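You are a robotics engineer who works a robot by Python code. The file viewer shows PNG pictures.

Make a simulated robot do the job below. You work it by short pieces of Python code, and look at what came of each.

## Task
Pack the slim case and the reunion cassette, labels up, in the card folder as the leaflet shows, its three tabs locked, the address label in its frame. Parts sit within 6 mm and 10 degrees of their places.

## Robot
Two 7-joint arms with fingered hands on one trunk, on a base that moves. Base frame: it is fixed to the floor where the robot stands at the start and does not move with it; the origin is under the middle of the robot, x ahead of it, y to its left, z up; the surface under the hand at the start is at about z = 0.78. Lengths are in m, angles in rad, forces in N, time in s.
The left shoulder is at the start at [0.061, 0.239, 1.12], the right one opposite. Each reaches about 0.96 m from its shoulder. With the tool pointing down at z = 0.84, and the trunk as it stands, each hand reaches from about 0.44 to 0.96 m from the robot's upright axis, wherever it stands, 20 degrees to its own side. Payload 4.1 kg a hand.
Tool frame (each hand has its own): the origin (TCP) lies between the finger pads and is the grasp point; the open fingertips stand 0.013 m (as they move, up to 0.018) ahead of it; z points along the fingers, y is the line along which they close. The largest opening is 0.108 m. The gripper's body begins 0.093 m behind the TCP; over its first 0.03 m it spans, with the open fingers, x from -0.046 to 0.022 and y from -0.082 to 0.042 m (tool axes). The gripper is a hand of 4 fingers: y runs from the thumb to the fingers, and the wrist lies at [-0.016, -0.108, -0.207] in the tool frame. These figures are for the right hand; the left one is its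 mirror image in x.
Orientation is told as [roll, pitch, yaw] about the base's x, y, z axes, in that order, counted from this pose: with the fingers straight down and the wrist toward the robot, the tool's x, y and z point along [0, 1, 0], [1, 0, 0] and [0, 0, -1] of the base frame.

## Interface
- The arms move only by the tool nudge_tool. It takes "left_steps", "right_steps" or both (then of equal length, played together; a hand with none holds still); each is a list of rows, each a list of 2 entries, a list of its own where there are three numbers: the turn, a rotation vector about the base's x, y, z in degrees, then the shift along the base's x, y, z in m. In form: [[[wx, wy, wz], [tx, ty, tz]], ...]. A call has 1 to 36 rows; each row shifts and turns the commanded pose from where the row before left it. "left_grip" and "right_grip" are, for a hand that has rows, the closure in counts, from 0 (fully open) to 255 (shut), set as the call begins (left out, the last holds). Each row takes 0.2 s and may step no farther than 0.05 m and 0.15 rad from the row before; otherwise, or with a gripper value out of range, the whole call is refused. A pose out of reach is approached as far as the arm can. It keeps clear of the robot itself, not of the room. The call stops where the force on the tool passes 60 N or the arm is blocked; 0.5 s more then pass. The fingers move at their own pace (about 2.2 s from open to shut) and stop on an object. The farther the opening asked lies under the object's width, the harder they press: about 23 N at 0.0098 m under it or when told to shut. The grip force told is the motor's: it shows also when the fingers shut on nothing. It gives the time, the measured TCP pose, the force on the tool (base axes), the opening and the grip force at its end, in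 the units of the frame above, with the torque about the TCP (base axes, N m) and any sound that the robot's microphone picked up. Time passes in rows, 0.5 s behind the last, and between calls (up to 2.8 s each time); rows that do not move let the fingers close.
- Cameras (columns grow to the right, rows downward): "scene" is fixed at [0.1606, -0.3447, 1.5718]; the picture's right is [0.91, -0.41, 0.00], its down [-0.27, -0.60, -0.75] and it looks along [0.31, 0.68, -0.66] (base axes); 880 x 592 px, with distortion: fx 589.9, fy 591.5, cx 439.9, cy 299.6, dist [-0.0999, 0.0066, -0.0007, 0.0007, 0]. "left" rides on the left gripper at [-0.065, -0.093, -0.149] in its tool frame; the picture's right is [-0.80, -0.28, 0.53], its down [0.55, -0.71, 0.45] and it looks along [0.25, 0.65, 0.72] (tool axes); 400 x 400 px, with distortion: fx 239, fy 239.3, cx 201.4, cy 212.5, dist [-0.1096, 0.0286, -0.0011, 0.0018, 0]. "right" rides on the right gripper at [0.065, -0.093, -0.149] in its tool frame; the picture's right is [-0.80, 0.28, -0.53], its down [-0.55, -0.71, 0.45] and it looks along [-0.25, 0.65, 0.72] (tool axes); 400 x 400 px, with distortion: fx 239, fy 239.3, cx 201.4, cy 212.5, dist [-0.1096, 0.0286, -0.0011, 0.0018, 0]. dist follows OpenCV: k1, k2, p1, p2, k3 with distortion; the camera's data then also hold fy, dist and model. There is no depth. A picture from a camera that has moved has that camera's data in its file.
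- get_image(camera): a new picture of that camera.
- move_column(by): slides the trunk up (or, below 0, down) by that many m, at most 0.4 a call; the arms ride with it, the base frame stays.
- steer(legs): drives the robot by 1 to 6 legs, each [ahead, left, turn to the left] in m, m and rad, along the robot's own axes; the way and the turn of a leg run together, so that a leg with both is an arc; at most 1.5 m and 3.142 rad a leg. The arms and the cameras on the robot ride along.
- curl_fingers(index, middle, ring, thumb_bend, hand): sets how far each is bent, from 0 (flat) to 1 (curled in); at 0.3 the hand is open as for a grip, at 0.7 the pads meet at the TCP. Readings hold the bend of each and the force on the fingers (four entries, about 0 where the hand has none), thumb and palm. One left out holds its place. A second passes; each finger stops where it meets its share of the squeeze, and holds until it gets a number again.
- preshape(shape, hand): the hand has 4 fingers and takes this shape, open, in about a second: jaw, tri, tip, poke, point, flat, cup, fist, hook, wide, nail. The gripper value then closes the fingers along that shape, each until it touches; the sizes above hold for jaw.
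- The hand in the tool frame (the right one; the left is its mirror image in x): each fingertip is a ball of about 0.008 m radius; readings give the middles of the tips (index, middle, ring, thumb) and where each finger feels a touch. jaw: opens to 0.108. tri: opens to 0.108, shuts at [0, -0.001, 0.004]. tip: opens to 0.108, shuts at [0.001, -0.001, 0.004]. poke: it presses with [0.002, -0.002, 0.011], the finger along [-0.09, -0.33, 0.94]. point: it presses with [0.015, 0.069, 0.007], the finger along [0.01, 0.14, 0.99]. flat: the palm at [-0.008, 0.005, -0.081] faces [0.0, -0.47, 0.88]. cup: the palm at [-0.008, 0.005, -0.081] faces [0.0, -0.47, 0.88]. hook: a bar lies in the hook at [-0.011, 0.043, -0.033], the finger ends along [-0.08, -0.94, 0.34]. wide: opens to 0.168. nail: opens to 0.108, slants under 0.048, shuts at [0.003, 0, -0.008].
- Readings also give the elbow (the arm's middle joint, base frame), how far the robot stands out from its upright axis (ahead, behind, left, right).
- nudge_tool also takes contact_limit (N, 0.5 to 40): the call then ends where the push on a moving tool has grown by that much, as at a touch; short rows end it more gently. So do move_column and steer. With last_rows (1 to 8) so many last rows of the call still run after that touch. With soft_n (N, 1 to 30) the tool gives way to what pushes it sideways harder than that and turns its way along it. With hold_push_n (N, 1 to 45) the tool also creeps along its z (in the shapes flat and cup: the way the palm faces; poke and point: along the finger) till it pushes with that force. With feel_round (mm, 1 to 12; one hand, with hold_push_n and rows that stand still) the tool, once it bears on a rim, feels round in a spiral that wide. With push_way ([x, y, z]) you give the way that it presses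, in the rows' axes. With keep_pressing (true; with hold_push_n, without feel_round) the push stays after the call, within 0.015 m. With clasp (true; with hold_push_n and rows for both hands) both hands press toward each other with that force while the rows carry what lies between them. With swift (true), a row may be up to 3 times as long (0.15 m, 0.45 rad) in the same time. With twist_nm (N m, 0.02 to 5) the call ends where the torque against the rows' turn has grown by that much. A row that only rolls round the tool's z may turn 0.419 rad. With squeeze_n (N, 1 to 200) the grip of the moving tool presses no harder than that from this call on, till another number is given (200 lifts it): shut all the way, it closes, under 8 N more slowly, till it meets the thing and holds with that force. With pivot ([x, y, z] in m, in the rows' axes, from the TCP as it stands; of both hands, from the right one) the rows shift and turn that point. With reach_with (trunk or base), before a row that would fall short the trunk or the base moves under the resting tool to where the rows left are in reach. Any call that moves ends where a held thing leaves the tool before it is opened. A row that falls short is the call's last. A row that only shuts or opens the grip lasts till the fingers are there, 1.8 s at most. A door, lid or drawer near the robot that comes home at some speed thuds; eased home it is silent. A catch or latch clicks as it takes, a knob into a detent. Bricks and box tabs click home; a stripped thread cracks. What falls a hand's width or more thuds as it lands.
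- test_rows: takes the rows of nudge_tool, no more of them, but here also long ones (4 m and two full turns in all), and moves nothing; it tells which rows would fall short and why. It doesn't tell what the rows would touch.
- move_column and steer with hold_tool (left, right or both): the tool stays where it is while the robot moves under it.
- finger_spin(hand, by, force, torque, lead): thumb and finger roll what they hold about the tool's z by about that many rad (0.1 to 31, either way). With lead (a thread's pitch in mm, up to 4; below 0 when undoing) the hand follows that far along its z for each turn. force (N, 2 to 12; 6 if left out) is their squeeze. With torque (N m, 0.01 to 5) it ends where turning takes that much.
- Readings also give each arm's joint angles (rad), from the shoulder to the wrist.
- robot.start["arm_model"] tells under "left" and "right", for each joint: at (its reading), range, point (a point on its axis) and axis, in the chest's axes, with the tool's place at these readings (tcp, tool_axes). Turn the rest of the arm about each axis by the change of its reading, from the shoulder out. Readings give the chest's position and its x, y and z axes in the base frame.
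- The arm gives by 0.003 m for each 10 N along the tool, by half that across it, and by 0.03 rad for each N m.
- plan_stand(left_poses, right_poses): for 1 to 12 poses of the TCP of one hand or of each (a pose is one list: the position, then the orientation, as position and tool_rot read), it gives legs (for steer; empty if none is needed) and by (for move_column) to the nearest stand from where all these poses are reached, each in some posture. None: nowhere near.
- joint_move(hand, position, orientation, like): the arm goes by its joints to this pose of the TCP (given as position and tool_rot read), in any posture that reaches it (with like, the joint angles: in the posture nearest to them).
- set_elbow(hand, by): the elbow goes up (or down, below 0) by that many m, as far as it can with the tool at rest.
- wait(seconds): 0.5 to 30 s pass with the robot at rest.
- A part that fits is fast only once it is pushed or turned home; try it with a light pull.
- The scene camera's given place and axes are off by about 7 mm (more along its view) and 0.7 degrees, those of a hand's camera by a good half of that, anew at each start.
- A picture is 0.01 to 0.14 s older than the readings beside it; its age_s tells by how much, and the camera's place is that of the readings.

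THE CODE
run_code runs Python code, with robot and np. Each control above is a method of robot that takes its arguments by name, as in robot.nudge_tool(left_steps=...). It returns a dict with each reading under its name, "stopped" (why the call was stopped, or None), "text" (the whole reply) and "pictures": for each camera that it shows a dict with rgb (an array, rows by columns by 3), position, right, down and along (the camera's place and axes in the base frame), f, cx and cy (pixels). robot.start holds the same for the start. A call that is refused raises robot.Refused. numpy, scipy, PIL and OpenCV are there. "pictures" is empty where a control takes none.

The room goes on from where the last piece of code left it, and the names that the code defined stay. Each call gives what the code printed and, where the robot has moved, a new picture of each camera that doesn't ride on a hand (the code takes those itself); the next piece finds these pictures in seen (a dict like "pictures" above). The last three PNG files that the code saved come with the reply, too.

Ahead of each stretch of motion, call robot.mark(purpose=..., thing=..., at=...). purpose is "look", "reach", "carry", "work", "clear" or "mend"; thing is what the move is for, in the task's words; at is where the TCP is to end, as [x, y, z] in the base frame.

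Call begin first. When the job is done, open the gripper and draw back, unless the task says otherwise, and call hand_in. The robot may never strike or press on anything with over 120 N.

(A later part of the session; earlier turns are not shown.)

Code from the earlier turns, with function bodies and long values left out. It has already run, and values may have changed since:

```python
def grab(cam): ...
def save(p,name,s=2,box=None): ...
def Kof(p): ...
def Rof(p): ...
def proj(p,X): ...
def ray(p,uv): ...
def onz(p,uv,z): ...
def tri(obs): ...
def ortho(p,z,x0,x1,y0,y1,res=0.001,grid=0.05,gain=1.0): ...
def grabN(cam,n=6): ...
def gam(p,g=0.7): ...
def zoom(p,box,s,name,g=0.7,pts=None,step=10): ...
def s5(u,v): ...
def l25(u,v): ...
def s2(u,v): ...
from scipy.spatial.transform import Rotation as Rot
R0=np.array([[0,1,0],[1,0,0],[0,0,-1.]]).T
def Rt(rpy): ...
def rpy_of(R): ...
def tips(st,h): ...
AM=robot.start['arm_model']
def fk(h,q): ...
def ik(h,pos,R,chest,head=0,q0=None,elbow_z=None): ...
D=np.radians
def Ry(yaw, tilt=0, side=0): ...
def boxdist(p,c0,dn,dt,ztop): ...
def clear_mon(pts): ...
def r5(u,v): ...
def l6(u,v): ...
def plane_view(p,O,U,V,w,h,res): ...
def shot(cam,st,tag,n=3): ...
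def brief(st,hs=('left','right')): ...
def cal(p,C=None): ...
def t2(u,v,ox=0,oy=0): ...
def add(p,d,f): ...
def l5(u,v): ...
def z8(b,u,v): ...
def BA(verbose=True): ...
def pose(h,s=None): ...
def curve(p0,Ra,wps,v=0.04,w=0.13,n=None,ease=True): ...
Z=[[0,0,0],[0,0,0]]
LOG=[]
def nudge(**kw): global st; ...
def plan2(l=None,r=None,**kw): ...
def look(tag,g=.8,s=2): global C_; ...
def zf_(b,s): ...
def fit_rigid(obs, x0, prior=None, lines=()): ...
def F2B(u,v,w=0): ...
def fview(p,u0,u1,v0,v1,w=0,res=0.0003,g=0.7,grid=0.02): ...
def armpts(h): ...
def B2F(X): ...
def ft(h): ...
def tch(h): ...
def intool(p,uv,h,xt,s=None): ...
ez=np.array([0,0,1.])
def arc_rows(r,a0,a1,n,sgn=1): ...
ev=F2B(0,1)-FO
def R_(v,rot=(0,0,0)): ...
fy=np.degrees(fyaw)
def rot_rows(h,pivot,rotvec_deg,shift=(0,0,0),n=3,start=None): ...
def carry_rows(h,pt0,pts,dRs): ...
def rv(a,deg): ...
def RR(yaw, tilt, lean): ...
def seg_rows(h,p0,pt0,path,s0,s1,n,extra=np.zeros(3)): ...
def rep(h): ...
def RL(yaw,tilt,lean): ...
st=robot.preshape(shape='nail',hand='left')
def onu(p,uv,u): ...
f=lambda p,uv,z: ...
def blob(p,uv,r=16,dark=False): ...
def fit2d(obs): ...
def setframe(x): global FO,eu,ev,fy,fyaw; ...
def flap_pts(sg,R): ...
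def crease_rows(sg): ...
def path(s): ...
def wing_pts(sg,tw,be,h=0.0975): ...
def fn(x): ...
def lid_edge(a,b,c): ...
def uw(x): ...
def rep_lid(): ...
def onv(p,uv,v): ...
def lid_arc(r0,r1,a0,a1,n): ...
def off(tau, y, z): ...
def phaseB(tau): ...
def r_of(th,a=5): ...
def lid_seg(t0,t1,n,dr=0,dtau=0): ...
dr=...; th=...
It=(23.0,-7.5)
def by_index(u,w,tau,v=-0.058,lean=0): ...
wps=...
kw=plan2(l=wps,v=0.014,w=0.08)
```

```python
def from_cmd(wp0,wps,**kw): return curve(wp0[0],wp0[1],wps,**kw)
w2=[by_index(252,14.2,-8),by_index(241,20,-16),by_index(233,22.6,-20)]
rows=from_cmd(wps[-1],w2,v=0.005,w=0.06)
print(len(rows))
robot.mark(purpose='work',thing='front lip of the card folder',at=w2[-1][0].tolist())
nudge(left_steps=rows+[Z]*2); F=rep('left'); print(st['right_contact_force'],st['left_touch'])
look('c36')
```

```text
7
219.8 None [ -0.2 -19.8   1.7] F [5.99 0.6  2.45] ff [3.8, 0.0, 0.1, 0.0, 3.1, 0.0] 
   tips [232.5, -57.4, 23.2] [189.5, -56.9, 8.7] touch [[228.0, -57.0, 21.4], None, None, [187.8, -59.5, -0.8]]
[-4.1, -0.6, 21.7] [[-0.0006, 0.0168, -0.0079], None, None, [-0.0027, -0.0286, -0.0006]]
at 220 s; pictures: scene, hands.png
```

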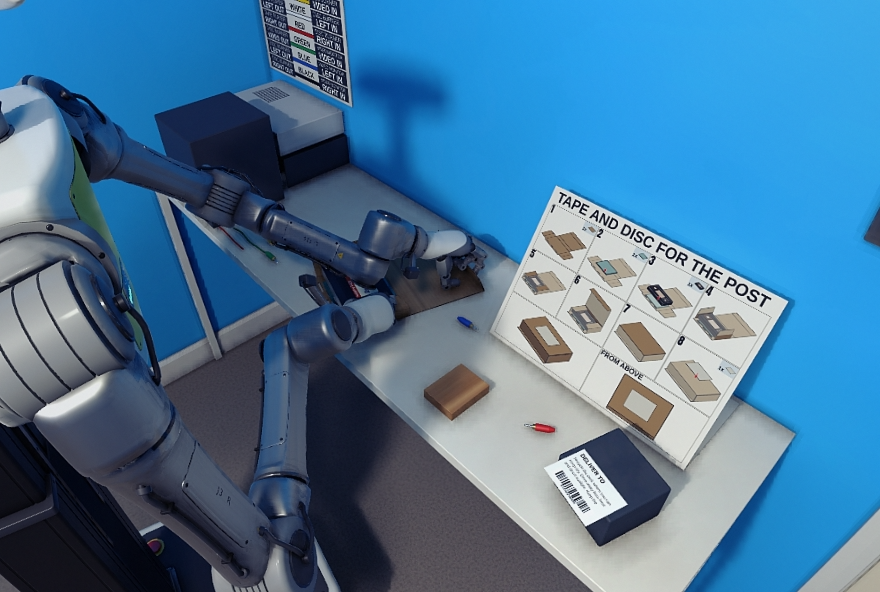

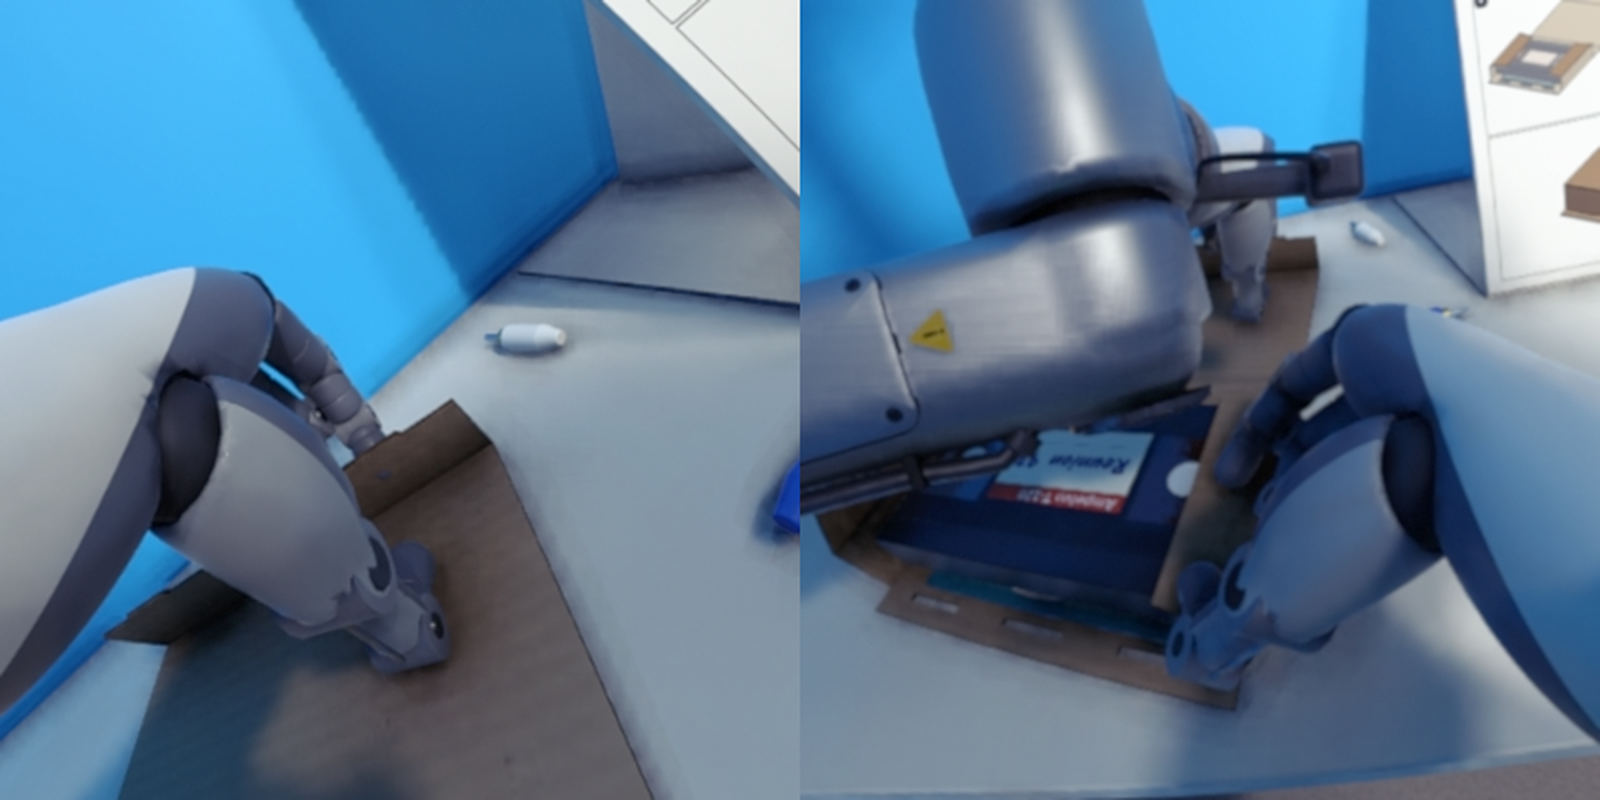

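```python
def hand_by(I,T,lean,sg=1):
    """tool axes from index and thumb centres (folder mm); lean>0 = outward"""
    I=F2B(*(np.array(I)/1000)); T=F2B(*(np.array(T)/1000)); y=(I-T)/np.linalg.norm(I-T)
    x=np.cross(ez,y); x/=np.linalg.norm(x); z=np.cross(x,y)
    R=rv(y,-sg*lean).as_matrix()@np.stack([x,y,z],1)
    return (I+T)/2-R@np.array([0,0,0.002]),R,np.linalg.norm(I-T)
print(np.round(hand_by((100,0,0),(0,0,0),30)[1]-RL(fy,0,30),3))
pA,RA,dA=hand_by((185,122,62),(72,142,85),40)
w3=[by_index(254,30,-11),by_index(263,66,-2),by_index(250,112,3,v=-0.04,lean=4)]
r1=from_cmd(w2[-1],w3[:2],v=0.014,w=0.09,ease=False)
r2=curve(w3[1][0],w3[1][1],[w3[2],(F2B(0.17,0.07,0.125),RL(fy-4,6,24)),(pA,RA)],v=0.03,w=0.12)
print(len(r1),len(r2),robot.test_rows(left_steps=r1+r2)['text'])
ch=np.array(st['chest position'])
for I,T,ln in [((185,122,62),(72,142,85),40),((180,88,18),(68,118,45),45),((130,86,80),(15,118,58),45),((85,86,95),(-22,116,54),45),((80,86,96),(-25,78,45),45),((14,86,80),(-35,78,45),45),((-5,86,45),(-62,112,45),45)]:
    p,R,d=hand_by(I,T,ln)
    q,e1,e2,pts=ik('left',p,R,ch,0.124,q0=st['left_joint angles'],elbow_z=1.06); print(I,round(d*1000),q.round(2),round(e1,4),pts[3].round(2),pts[5].round(2),round(clear_mon(pts),3))
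```

```text
[[-0.  0.  0.]
 [ 0.  0. -0.]
 [-0. -0. -0.]]
5 11 every row is in reach
left fingertips at the last pose, as now bent (base frame): [[0.533, 0.69, 0.86], [0.518, 0.728, 0.891], [0.516, 0.747, 0.887], [0.489, 0.698, 0.87]]
(185, 122, 62) 117 [ 0.57  0.87 -0.49  1.4   1.59 -1.09  0.23] 0.0 [0.11 0.83 1.06] [0.46 0.84 1.02] 0.12
(180, 88, 18) 119 [ 0.64  0.82 -0.63  1.24  1.77 -1.06  0.08] 0.0 [0.14 0.82 1.06] [0.47 0.83 0.97] 0.136
(130, 86, 80) 121 [ 0.36  1.   -0.51  1.6   2.   -0.74 -0.24] 0.0 [0.04 0.87 1.06] [0.37 0.84 0.97] 0.087
(85, 86, 95) 118 [ 0.25  1.07 -0.78  1.46 -0.36  0.64  1.95] 0.0 [-0.01  0.88  1.06] [0.31 0.85 0.95] 0.078
(80, 86, 96) 117 [-0.    1.   -0.6   1.94  0.73 -0.    0.78] 0.0001 [-0.08  0.86  1.03] [0.24 0.78 0.93] 0.133
(14, 86, 80) 61 [-0.06  1.1  -0.65  2.07  1.65  0.27 -0.19] 0.0 [-0.1   0.88  1.06] [0.18 0.76 0.89] 0.152
(-5, 86, 45) 63 [ 0.2   1.05 -0.44  1.77  1.91 -0.92 -0.15] 0.0 [-0.02  0.88  1.06] [0.31 0.84 0.96] 0.082
at 220 s; pictures: scene
```

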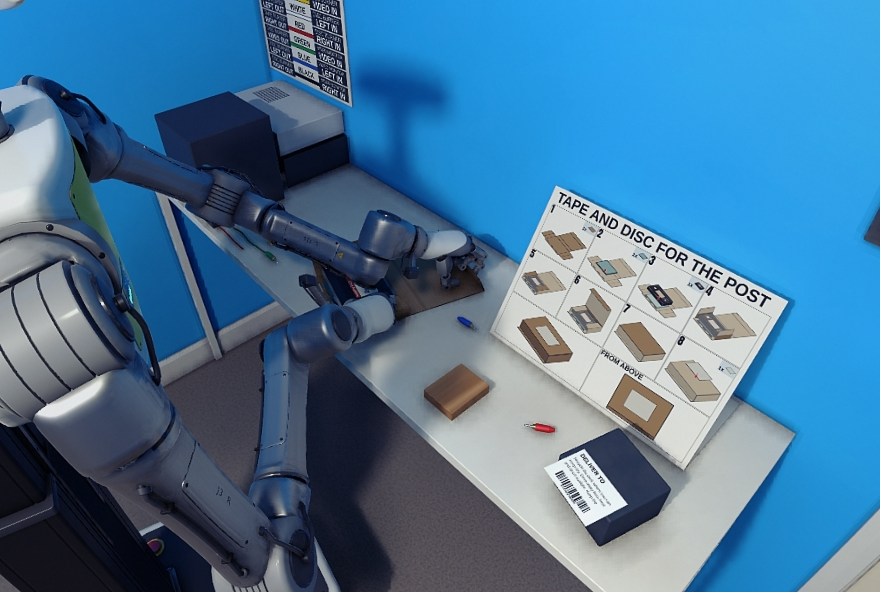

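```python
pA,RA,dA=hand_by((185,124,62),(72,143,85),34)
r2=curve(w3[1][0],w3[1][1],[w3[2],(F2B(0.17,0.07,0.128),RL(fy-4,6,20)),(pA,RA)],v=0.03,w=0.12)
robot.mark(purpose='reach',thing='back wall and lid of the card folder',at=pA.tolist())
nudge(left_steps=r1+r2[:3]); rep('left')
nudge(left_steps=r2[3:],left_grip=12); rep('left'); brief(st); print(clear_mon(armpts('left')),st['left_fingertips'])
look('c37')
```

```text
221.9 None [-6.4  2.9  0.2] F [ 0.5 -0.1  0.1] ff [0.0, 0.0, 0.0, 0.0, 0.0, 0.0] 
   tips [242.7, -29.8, 119.8] [195.6, -28.6, 123.1] touch []
224.4 None [-34.1  11.3  -8.3] F [ 0.2 -0.6 -0.3] ff [0.0, 0.1, 0.1, 0.1, 0.0, 0.0] 
   tips [184.1, 123.2, 61.5] [70.0, 149.6, 81.8] touch []
t 224.4 stopped None base [-0.1023, 0.3038, 0.124] chest [-0.1026, 0.3043, 1.2482]
  left [0.5095, 0.6908, 0.8598] [-34.1  11.3  -8.3] F [0.2, -0.6, -0.3] M [0.03, 0.0, 0.0] w 0.1012 ff [0.0, 0.1, 0.1, 0.1, 0.0, 0.0] elb [0.1175, 0.8626, 1.1005] q [0.654, 1.005, -0.733, 1.506, 1.614, -0.925, 0.312]
  right [0.3609, 0.4704, 0.8184] [47.3  1.   0.5] F [-2.8, -1.7, 21.9] M [-0.08, -0.12, 0.01] w 0.0365 ff [12.7, 0.0, 0.0, 0.1, 9.2, 0.0] elb [0.0915, 0.0188, 0.8798] q [0.18, 0.251, -1.019, 1.918, -0.209, -0.909, 1.669]
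0.12957963042285298 [[-0.0002, 0.0593, 0.0047], [0.0091, -0.0039, -0.0501], [0.0271, -0.0078, -0.0596], [0.0072, -0.0593, 0.0033]]
at 224 s; pictures: scene, hands.png
```

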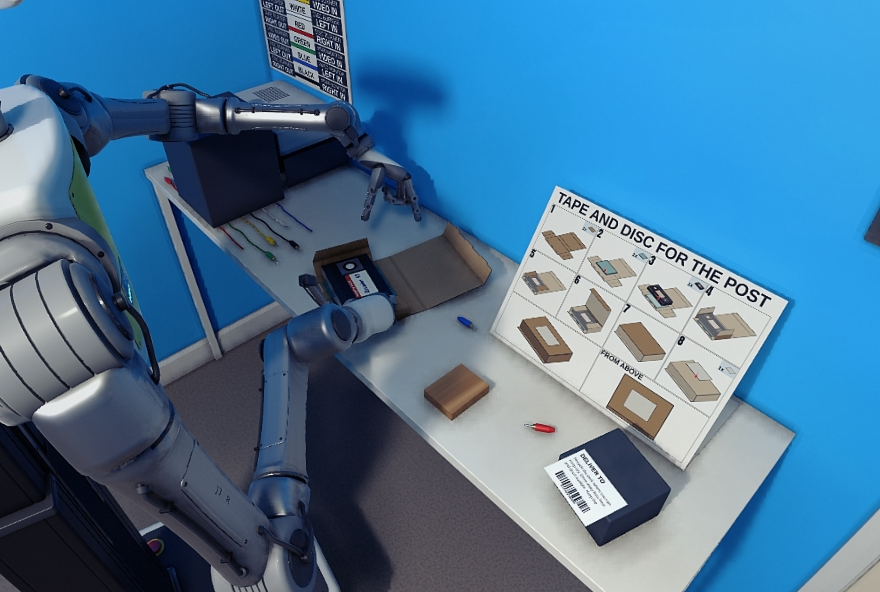

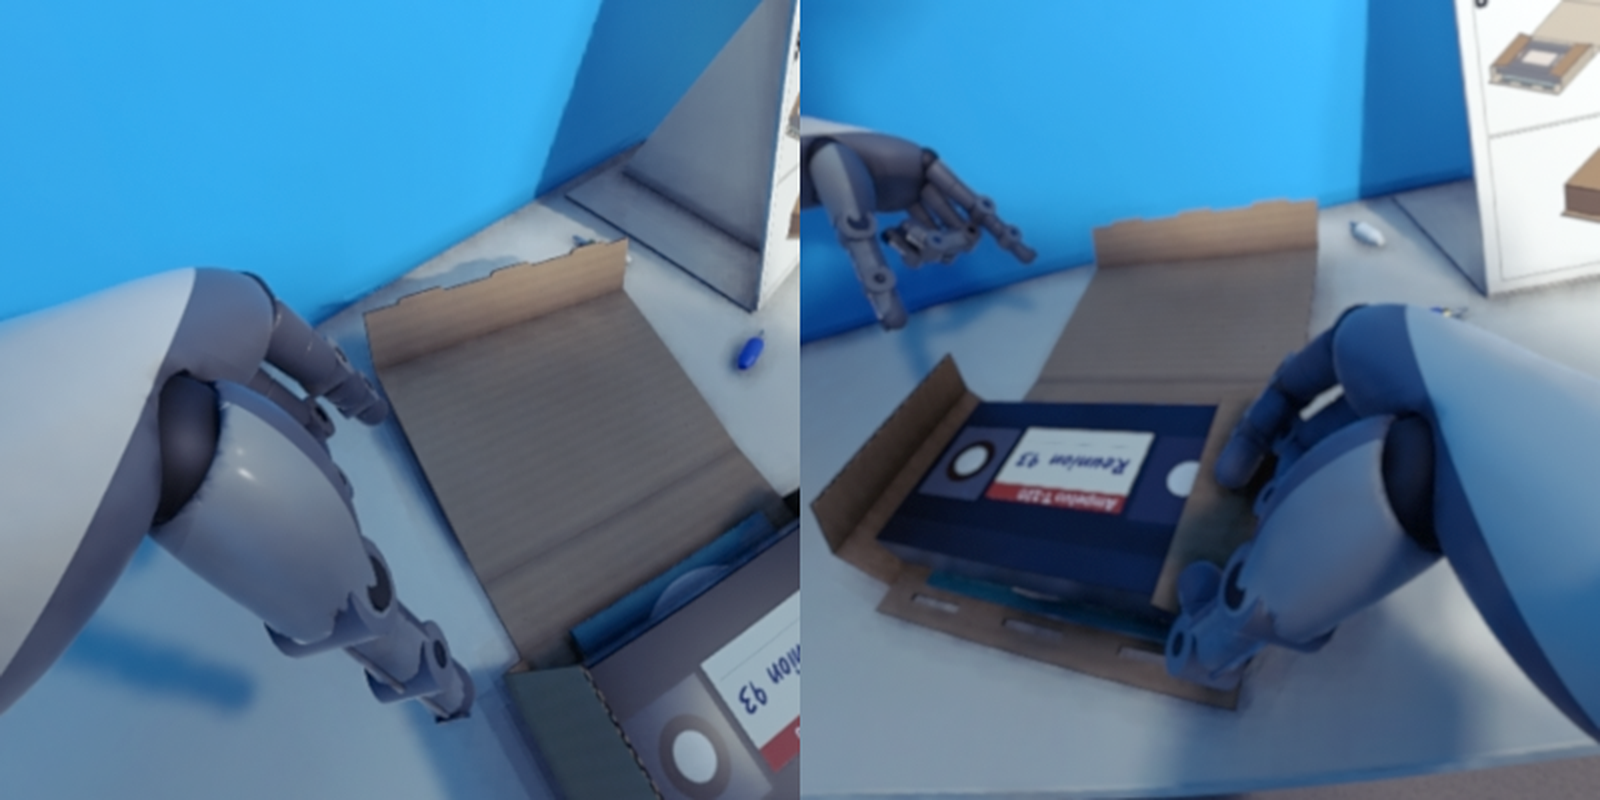

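```python
L_,R__,S_=cal(C_['left']),cal(C_['right']),cal(C_['scene'])
for nm,o in [('lip crease L',[(L_,(187,182.5)),(R__,(148.5,132.5))]),('lip edge L',[(L_,(182,156.5)),(R__,(146.5,114.5))]),('lid crease L',[(L_,(241,292)),(R__,(118.5,190))]),('lip crease R',[(L_,(311.5,144)),(R__,(259,124))]),('lip edge R',[(L_,(313.5,119.5)),(R__,(258.5,99.5))]),('flap tip rear',[(L_,(291,333)),(R__,(74,177))])]:
    X,e=tri([(p,np.array(uv)) for p,uv in o]); print(nm,(B2F(X)[0]*1000).round(1),e)
zoom(C_['left']['rgb'],(160,110,400,400),4.5,'a.png',g=0.6);
```

```text
lip crease L [235.2  98.7  18.8] [array([-0.1,  0.6]), array([ 0.2, -0.3])]
lip edge L [250.6  98.6  46.5] [array([-0.2,  1. ]), array([ 0.2, -0.6])]
lid crease L [101.6  97.2  -3.5] [array([ 0. , -0.1]), array([-0.1,  0.1])]
lip crease R [233.7 -96.9  16.9] [array([-0.1,  0.4]), array([ 0.2, -0.4])]
lip edge R [250.1 -96.8  48.1] [array([-0.1,  0.3]), array([ 0.1, -0.2])]
flap tip rear [52.8 99.3 60.4] [array([0. , 0.6]), array([ 0.3, -0.2])]
at 224 s; pictures: a.png
```

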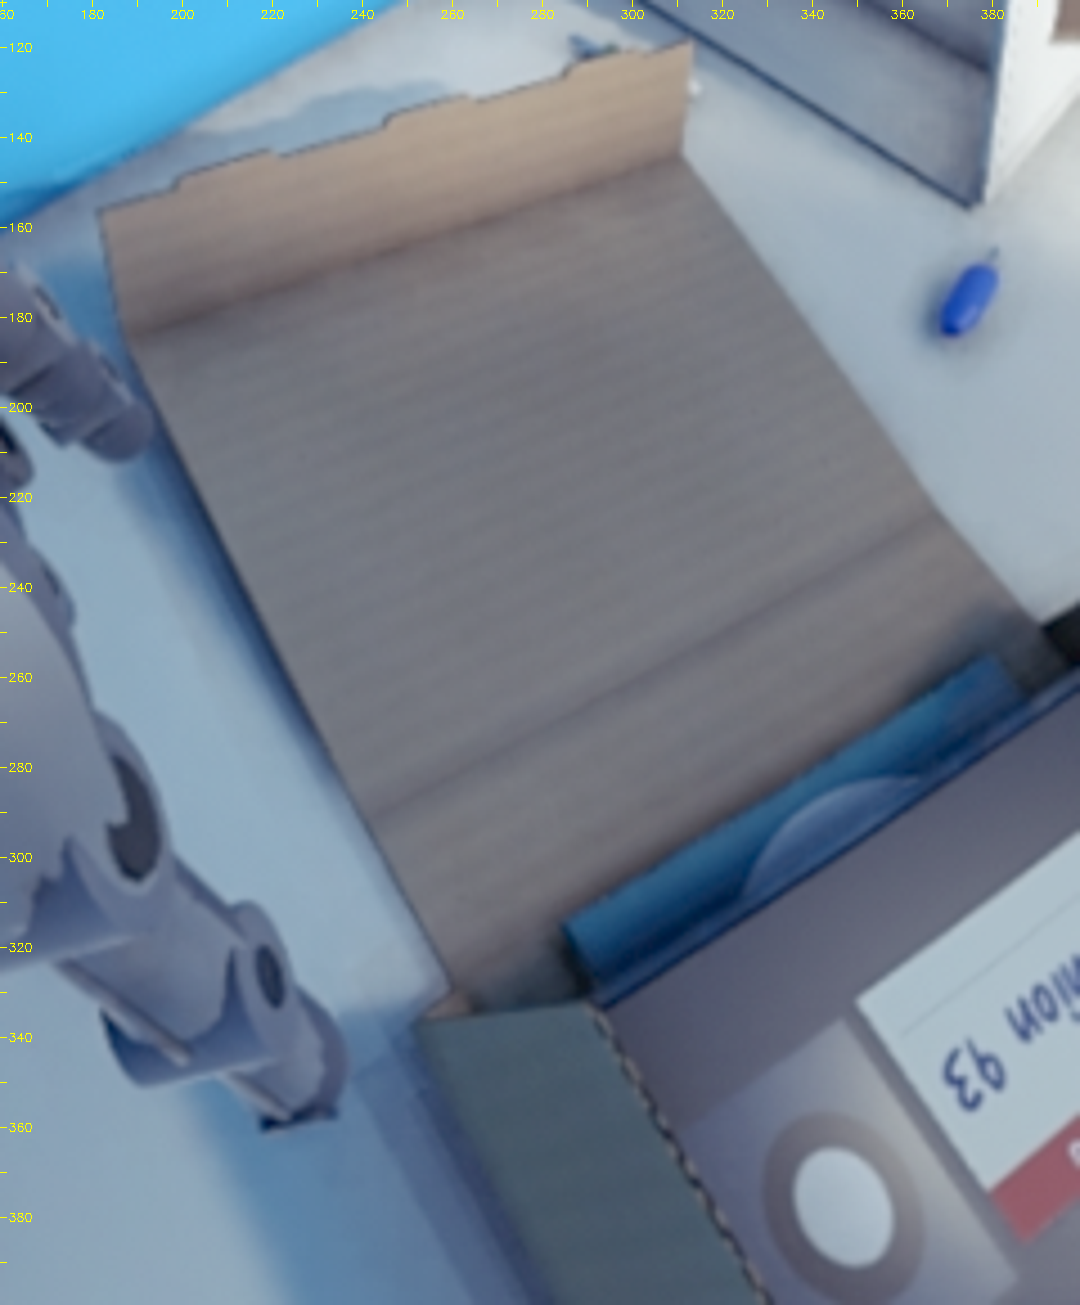

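```python
look('a')
brief(st,['left','right'])
print(st.keys())
```

```text
t 224.4 stopped None base [-0.1023, 0.3038, 0.124] chest [-0.1026, 0.3043, 1.2482]
  left [0.5095, 0.6908, 0.8598] [-34.1  11.3  -8.3] F [0.2, -0.6, -0.3] M [0.03, 0.0, 0.0] w 0.1012 ff [0.0, 0.1, 0.1, 0.1, 0.0, 0.0] elb [0.1175, 0.8626, 1.1005] q [0.654, 1.005, -0.733, 1.506, 1.614, -0.925, 0.312]
  right [0.3609, 0.4704, 0.8184] [47.3  1.   0.5] F [-2.8, -1.7, 21.9] M [-0.08, -0.12, 0.01] w 0.0365 ff [12.7, 0.0, 0.0, 0.1, 9.2, 0.0] elb [0.0915, 0.0188, 0.8798] q [0.18, 0.251, -1.019, 1.918, -0.209, -0.909, 1.669]
dict_keys(['stopped', 'text', 't', 'left_position', 'left_tool_rot', 'left_contact_force', 'left_moment', 'left_grip_width', 'left_finger_force', 'left_shape', 'left_bend', 'left_finger forces', 'left_fingertips', 'left_joint angles', 'left_elbow', 'right_position', 'right_tool_rot', 'right_contact_force', 'right_still pressing with', 'right_moment', 'right_grip_width', 'right_finger_force', 'right_shape', 'right_bend', 'right_finger forces', 'right_fingertips', 'right_touch', 'right_joint angles', 'right_elbow', "left joints allow a turn about the tool's z of", 'trunk travel left (down, up)', 'robot x, y, heading', 'stands out', 'chest position', 'chest axes', 'pictures'])
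at 224 s; pictures: hands.png
```

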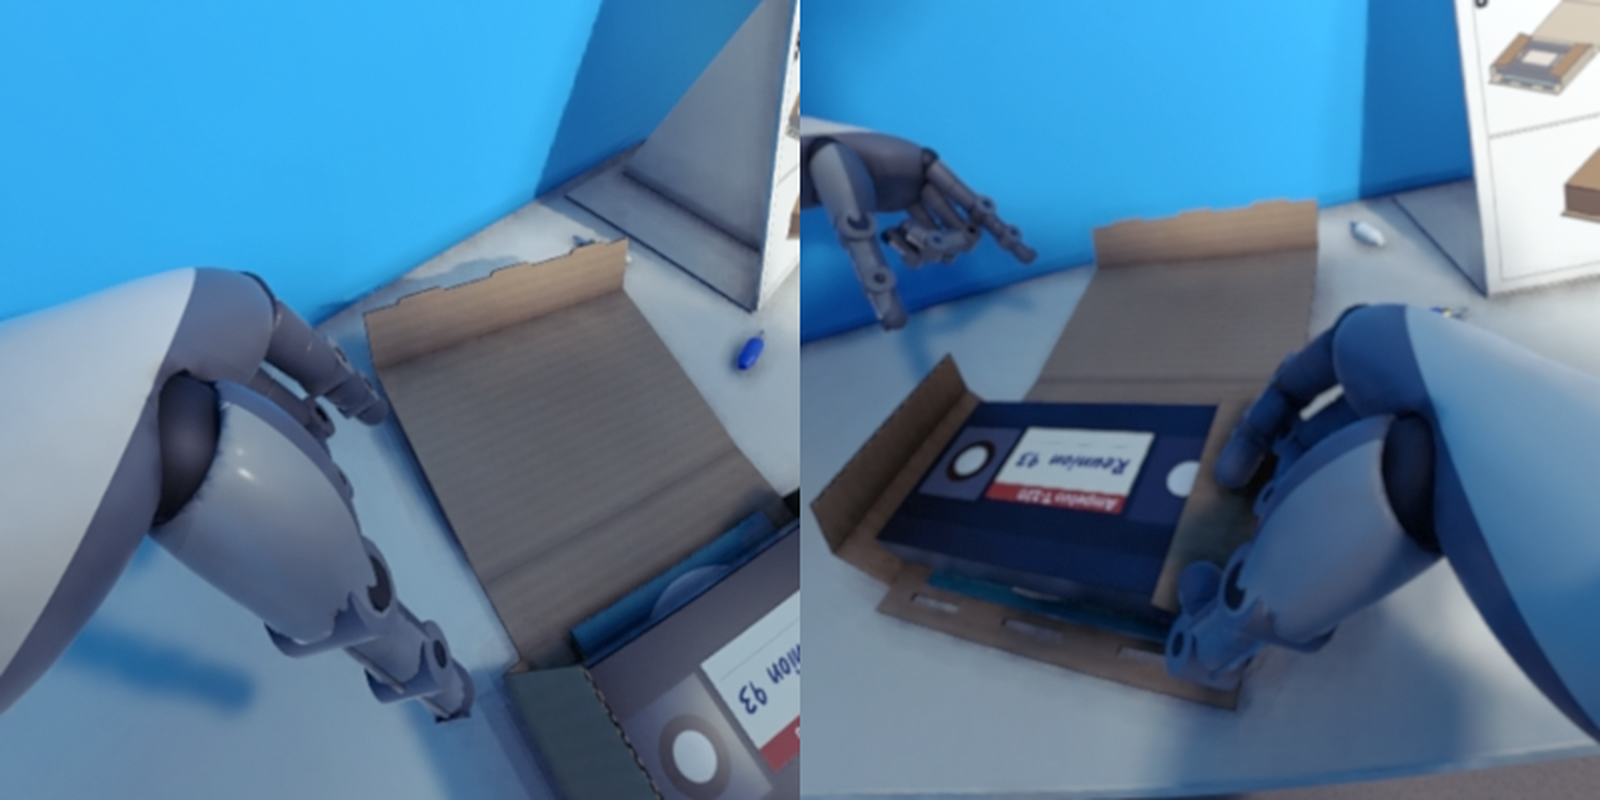

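```python
from PIL import Image
p=C_['scene'] if 'scene' in C_ else robot.get_image(camera='scene')
print(C_.keys())
Image.fromarray(p['rgb']).resize((1760,1184)).save('scene.png')
print(ft('left')); print(ft('right'))
```

```text
dict_keys(['scene', 'left', 'right'])
[[184.1, 123.2, 61.5], [137.2, 170.2, 113.2], [136.3, 190.8, 111.8], [70.0, 149.6, 81.8]]
[[0.7, -86.5, 40.8], [-29.8, -123.6, 63.5], [-34.3, -143.7, 56.4], [-51.0, -88.3, 41.3]]
at 224 s; pictures: scene.png
```

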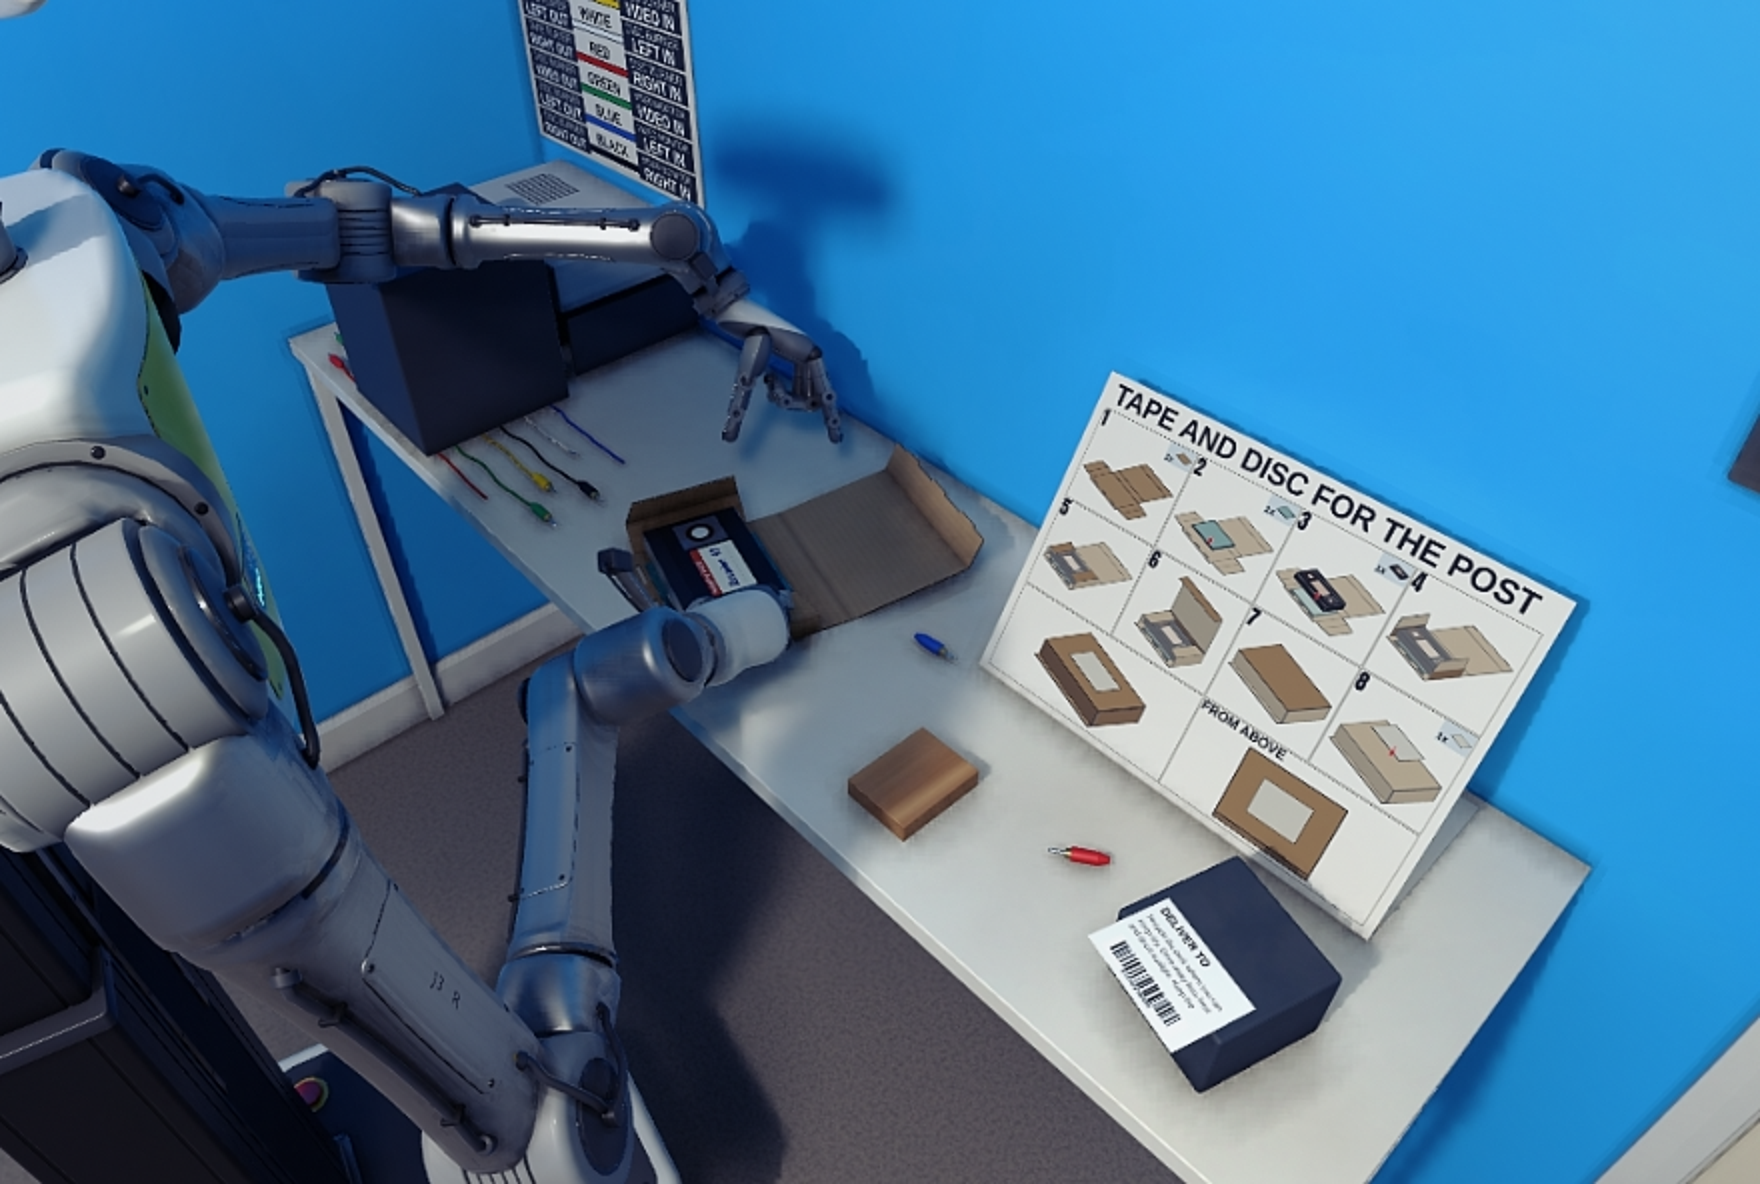

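```python
rows=[]
for kw,s in LOG:
    for h in ['left','right']:
        if h+'_shape' in s and 'nail' in str(s[h+'_shape']):
            t=np.array(s[h+'_fingertips']); ff=s[h+'_finger forces']
            ffl=np.array(list(np.ravel(ff[0]))+list(ff[1:])) if isinstance(ff[0],(list,tuple)) else np.ravel(ff)
            if np.max(np.abs(ffl))<0.6: rows.append((h,kw.get(h+'_grip'),round(s[h+'_grip_width'],4),t[0].round(4).tolist(),t[3].round(4).tolist(),t[1].round(3).tolist(),t[2].round(3).tolist()))
seen_=set()
for r in rows:
    k=(r[0],round(r[2],3))
    if k in seen_: continue
    seen_.add(k); print(r)
print(st['left_bend'], st['left_fingertips'], st['right_fingertips'])
```

```text
('right', 160, 0.0458, [0.0014, 0.0257, -0.0082], [-0.0016, -0.0316, -0.0057], [-0.008, -0.004, -0.052], [-0.027, -0.008, -0.061])
('right', None, 0.0396, [0.0005, 0.0287, -0.0064], [-0.0013, -0.0292, -0.0086], [-0.008, -0.004, -0.051], [-0.027, -0.008, -0.06])
('right', 205, 0.019, [0.0024, 0.0145, -0.0096], [0.0007, -0.0148, -0.0099], [-0.01, -0.004, -0.054], [-0.027, -0.008, -0.062])
('right', None, 0.0196, [0.0018, 0.018, -0.0068], [0.0002, -0.0192, -0.0089], [-0.008, -0.005, -0.051], [-0.027, -0.008, -0.059])
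('right', None, 0.0213, [0.002, 0.0184, -0.007], [0.0011, -0.0183, -0.0091], [-0.008, -0.005, -0.051], [-0.027, -0.008, -0.059])
('right', 182, 0.0309, [0.0008, 0.0236, -0.0088], [0.0004, -0.0238, -0.0091], [-0.008, -0.005, -0.051], [-0.027, -0.008, -0.061])
('right', None, 0.0298, [0.001, 0.0235, -0.0064], [0.0001, -0.0242, -0.0092], [-0.008, -0.005, -0.051], [-0.027, -0.008, -0.061])
('left', 182, 0.035, [-0.0007, 0.0239, -0.0067], [0.0014, -0.0274, -0.0091], [0.01, -0.004, -0.052], [0.026, -0.008, -0.06])
('left', None, 0.0302, [-0.0009, 0.0227, -0.0082], [0.0001, -0.0239, -0.0098], [0.009, -0.005, -0.05], [0.026, -0.008, -0.06])
('left', None, 0.0321, [-0.0007, 0.0245, -0.0081], [0.0001, -0.0245, -0.0094], [0.009, -0.004, -0.05], [0.027, -0.008, -0.06])
('right', None, 0.0349, [0.0014, 0.0263, -0.0071], [-0.0009, -0.0261, -0.0081], [-0.008, -0.004, -0.05], [-0.027, -0.008, -0.06])
('left', None, 0.0311, [-0.0004, 0.0227, -0.0078], [-0.0006, -0.0229, -0.0084], [0.009, -0.004, -0.05], [0.027, -0.008, -0.06])
('left', 12, 0.1012, [-0.0002, 0.0593, 0.0047], [0.0072, -0.0593, 0.0033], [0.009, -0.004, -0.05], [0.027, -0.008, -0.06])
[0.32, 0.93, 0.95, 0.31] [[-0.0002, 0.0593, 0.0047], [0.0091, -0.0039, -0.0501], [0.0271, -0.0078, -0.0596], [0.0072, -0.0593, 0.0033]] [[0.0011, 0.0263, -0.0075], [-0.0081, -0.0041, -0.0501], [-0.027, -0.0082, -0.06], [-0.0009, -0.0254, -0.0091]]
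at 224 s; pictures: none, as the robot has not moved
```

```python
def tipz(g):
    y=np.interp(g,[12,160,182,205],[.0593,.0285,.0232,.0155]); z=np.interp(g,[12,90,160,182],[.004,.002,-.007,-.008]); xt=np.interp(g,[12,182],[.0072,0])
    return np.array([0,y,z]),np.array([xt,-y,z])
def hb(I,T,lean,g=12):
    _,R,_=hand_by(I,T,lean,1)
    ti,tt=tipz(g)
    P=F2B(*(np.array(I)/1000))-R@ti
    return P,R,(B2F(P+R@tt)*1000).round(0)
WP=[((218,114,12),(104,140,38),42,12),((218,105,5.5),(104,134,30),42,12),((216,87,9),(104,122,34),42,12),
    ((203,87,45),(88,122,52),42,12),((178,87,78),(64,122,68),42,12),((143,86,99),(34,122,74),42,12),((105,85,103),(0,120,66),42,12),((82,84,98),(-26,117,61),42,12),
    ((68,83,96),(-30,96,60),42,40),((50,82,91),(-32,82,55),42,80),((30,82,82),(-35,78,51),42,120),((18,82,72),(-38,78,50),42,145)]
ch=np.array(st['chest position'])
for L in [36,42,48]:
    q=np.array(st['left_joint angles']); print('lean',L)
    for I,T,_,g in WP:
        P,R,Tt=hb(I,T,L,g)
        q,e1,e2,pts=ik('left',P,R,ch,0.124,q,elbow_z=1.10)
        ring=B2F(P+R@np.array([0.036,0.02,-0.035]))*1000
        print(I,Tt,np.degrees(Rot.from_matrix(R@R0.T).as_euler('xyz')).round(0),q.round(2),round(e1,4),round(e2,3),'mon',round(clear_mon(pts),3),'wrist',pts[5].round(2),'ring',ring.round(0))
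print(AM['left']['range'])
```

```text
lean 36
(218, 114, 12) [[106. 146.  34.]] [-36.  13. -12.] [ 0.8   0.85 -0.87  1.13  1.81 -0.95  0.03] 0.0 0.0 mon 0.163 wrist [0.5  0.83 0.99] ring [[194. 173.  31.]]
(218, 105, 5.5) [[106. 139.  26.]] [-36.  12. -13.] [ 0.81  0.84 -0.9   1.11  1.84 -0.93 -0.02] 0.0 0.0 mon 0.167 wrist [0.5  0.83 0.98] ring [[196. 164.  24.]]
(216, 87, 9) [[106. 127.  30.]] [-36.  12. -16.] [ 0.83  0.82 -0.9   1.11  1.84 -0.96 -0.04] 0.0 0.0 mon 0.173 wrist [0.51 0.81 0.98] ring [[197. 147.  27.]]
(203, 87, 45) [[ 91. 127.  48.]] [-36.   3. -16.] [ 0.72  0.93 -0.83  1.35  1.83 -0.82 -0.03] 0.0 0.0 mon 0.14 wrist [0.47 0.82 1.  ] ring [[181. 148.  58.]]
(178, 87, 78) [[ 67. 127.  64.]] [-36.  -5. -16.] [ 0.59  1.03 -0.74  1.55  1.84 -0.71 -0.06] 0.0 0.0 mon 0.117 wrist [0.42 0.82 1.01] ring [[155. 149.  85.]]
(143, 86, 99) [[ 36. 128.  70.]] [-36. -12. -17.] [ 0.46  1.1  -0.65  1.69  1.92 -0.61 -0.19] 0.0 0.0 mon 0.101 wrist [0.38 0.83 1.  ] ring [[121. 148. 101.]]
(105, 85, 103) [[  1. 126.  61.]] [-36. -18. -17.] [ 0.32  1.15 -0.59  1.78  2.05 -0.51 -0.38] 0.0 0.0 mon 0.088 wrist [0.33 0.83 0.99] ring [[ 83. 147. 100.]]
(82, 84, 98) [[-23. 122.  57.]] [-36. -18. -16.] [ 0.24  1.17 -0.57  1.87  1.98 -0.45 -0.32] 0.0 0.0 mon 0.09 wrist [0.3  0.83 0.98] ring [[ 58. 146.  96.]]
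(68, 83, 96) [[-30. 101.  56.]] [-36. -20.  -6.] [ 0.16  1.21 -0.73  2.02  1.16 -0.11  0.46] 0.0 0.0 mon 0.104 wrist [0.26 0.8  0.97] ring [[ 40. 139.  94.]]
(50, 82, 91) [[-32.  85.  52.]] [-36. -24.   1.] [-0.01  1.05 -0.65  1.9  -0.09 -0.02  1.53] 0.0001 0.001 mon 0.138 wrist [0.23 0.77 0.96] ring [[ 23. 133.  89.]]
(30, 82, 82) [[-36.  80.  49.]] [-36. -25.   5.] [-0.1   0.96 -0.57  1.88 -0.38 -0.02  1.73] 0.0002 0.002 mon 0.163 wrist [0.2  0.75 0.94] ring [[  9. 129.  80.]]
(18, 82, 72) [[-40.  79.  48.]] [-36. -21.   5.] [-0.06  1.02 -0.62  1.85 -0.65 -0.02  2.09] 0.0001 0.002 mon 0.158 wrist [0.2  0.75 0.95] ring [[  3. 128.  71.]]
lean 42
(218, 114, 12) [[105. 145.  33.]] [-42.  13. -12.] [ 0.82  0.83 -0.86  1.01  1.95 -0.98 -0.07] 0.0 0.0 mon 0.168 wrist [0.5  0.85 0.97] ring [[193. 174.  25.]]
(218, 105, 5.5) [[106. 139.  25.]] [-42.  12. -13.] [ 0.83  0.81 -0.9   0.99  1.99 -0.97 -0.12] 0.0 0.0 mon 0.173 wrist [0.5  0.84 0.97] ring [[195. 165.  18.]]
(216, 87, 9) [[106. 127.  29.]] [-42.  12. -16.] [ 0.84  0.8  -0.9   0.99  1.98 -1.01 -0.13] 0.0 0.0 mon 0.181 wrist [0.51 0.83 0.97] ring [[196. 149.  22.]]
(203, 87, 45) [[ 91. 127.  47.]] [-42.   3. -16.] [ 0.74  0.91 -0.83  1.24  2.   -0.87 -0.14] 0.0 0.0 mon 0.143 wrist [0.47 0.83 0.98] ring [[181. 149.  52.]]
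(178, 87, 78) [[ 67. 127.  63.]] [-42.  -5. -16.] [ 0.62  1.01 -0.74  1.44  2.04 -0.76 -0.2 ] 0.0 0.0 mon 0.117 wrist [0.43 0.84 0.99] ring [[156. 149.  80.]]
(143, 86, 99) [[ 36. 127.  69.]] [-42. -12. -17.] [ 0.49  1.08 -0.66  1.58  2.15 -0.68 -0.35] 0.0 0.0 mon 0.098 wrist [0.38 0.84 0.99] ring [[122. 149.  95.]]
(105, 85, 103) [[  1. 125.  61.]] [-42. -18. -17.] [ 0.37  1.13 -0.61  1.67  2.3  -0.61 -0.56] 0.0 0.0 mon 0.082 wrist [0.34 0.85 0.97] ring [[ 85. 147.  95.]]
(82, 84, 98) [[-23. 122.  56.]] [-42. -18. -16.] [ 0.28  1.16 -0.57  1.75  2.26 -0.55 -0.52] 0.0 0.0 mon 0.081 wrist [0.31 0.84 0.97] ring [[ 60. 146.  90.]]
(68, 83, 96) [[-30. 100.  56.]] [-42. -20.  -6.] [ 0.17  1.18 -0.59  1.94  2.01 -0.25 -0.28] 0.0 0.0 mon 0.093 wrist [0.27 0.81 0.96] ring [[ 42. 139.  89.]]
(50, 82, 91) [[-32.  85.  52.]] [-42. -24.   1.] [ 0.2   1.25 -0.73  2.01  2.33  0.03 -0.57] 0.0001 0.001 mon 0.108 wrist [0.23 0.78 0.94] ring [[ 26. 134.  84.]]
(30, 82, 82) [[-36.  80.  49.]] [-42. -25.   5.] [ 0.13  1.22 -0.69  2.04  2.38  0.11 -0.67] 0.0 0.0 mon 0.123 wrist [0.21 0.77 0.93] ring [[ 12. 130.  75.]]
(18, 82, 72) [[-40.  79.  48.]] [-42. -21.   5.] [ 0.17  1.25 -0.71  1.99  2.78  0.07 -1.  ] 0.0 0.0 mon 0.123 wrist [0.21 0.76 0.93] ring [[  5. 128.  66.]]
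lean 48
(218, 114, 12) [[105. 145.  33.]] [-48.  13. -12.] [ 0.84  0.8  -0.86  0.87  2.1  -1.04 -0.16] 0.0 0.0 mon 0.172 wrist [0.5  0.86 0.96] ring [[192. 174.  20.]]
(218, 105, 5.5) [[106. 139.  24.]] [-48.  12. -13.] [ 0.85  0.78 -0.9   0.83  2.14 -1.04 -0.22] 0.0 0.0 mon 0.179 wrist [0.5  0.86 0.95] ring [[194. 166.  13.]]
(216, 87, 9) [[106. 127.  28.]] [-48.  12. -16.] [ 0.87  0.76 -0.9   0.84  2.12 -1.08 -0.22] 0.0 0.0 mon 0.19 wrist [0.51 0.84 0.95] ring [[195. 149.  17.]]
(203, 87, 45) [[ 91. 126.  47.]] [-48.   3. -16.] [ 0.76  0.89 -0.84  1.11  2.17 -0.93 -0.24] 0.0 0.0 mon 0.148 wrist [0.48 0.85 0.97] ring [[181. 149.  47.]]
(178, 87, 78) [[ 67. 126.  63.]] [-48.  -5. -16.] [ 0.64  0.99 -0.76  1.32  2.23 -0.83 -0.32] 0.0 0.0 mon 0.118 wrist [0.44 0.85 0.98] ring [[156. 149.  74.]]
(143, 86, 99) [[ 36. 127.  69.]] [-48. -12. -17.] [ 0.53  1.06 -0.69  1.45  2.34 -0.77 -0.48] 0.0 0.0 mon 0.096 wrist [0.39 0.86 0.97] ring [[123. 148.  90.]]
(105, 85, 103) [[  1. 125.  60.]] [-48. -18. -17.] [ 0.42  1.11 -0.65  1.54  2.5  -0.72 -0.69] 0.0 0.0 mon 0.079 wrist [0.35 0.86 0.96] ring [[ 87. 147.  90.]]
(82, 84, 98) [[-23. 121.  56.]] [-48. -18. -16.] [ 0.33  1.14 -0.61  1.63  2.48 -0.66 -0.67] 0.0 0.0 mon 0.073 wrist [0.32 0.85 0.95] ring [[ 62. 146.  85.]]
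(68, 83, 96) [[-30. 100.  55.]] [-48. -20.  -6.] [ 0.22  1.17 -0.59  1.8   2.46 -0.39 -0.64] 0.0 0.0 mon 0.085 wrist [0.27 0.82 0.94] ring [[ 44. 139.  83.]]
(50, 82, 91) [[-31.  85.  52.]] [-48. -24.   1.] [ 0.14  1.18 -0.58  1.87  2.67 -0.2  -0.89] 0.0 0.0 mon 0.103 wrist [0.24 0.8  0.93] ring [[ 28. 134.  79.]]
(30, 82, 82) [[-36.  80.  49.]] [-48. -25.   5.] [ 0.07  1.14 -0.54  1.88  2.81 -0.15 -1.08] 0.0 0.0 mon 0.12 wrist [0.21 0.78 0.92] ring [[ 14. 130.  71.]]
(18, 82, 72) [[-40.  79.  48.]] [-48. -21.   5.] [ 0.12  1.21 -0.79  2.04  1.77  0.13 -0.01] 0.0 0.0 mon 0.118 wrist [0.21 0.78 0.92] ring [[  6. 128.  61.]]
[[-1.15192, 2.96706], [-0.40143, 2.56563], [-2.56563, 2.56563], [0.03491, 2.51327], [-2.86234, 2.86234], [-2.00713, 2.00713], [-3.00197, 3.00197]]
at 224 s; pictures: none, as the robot has not moved
```

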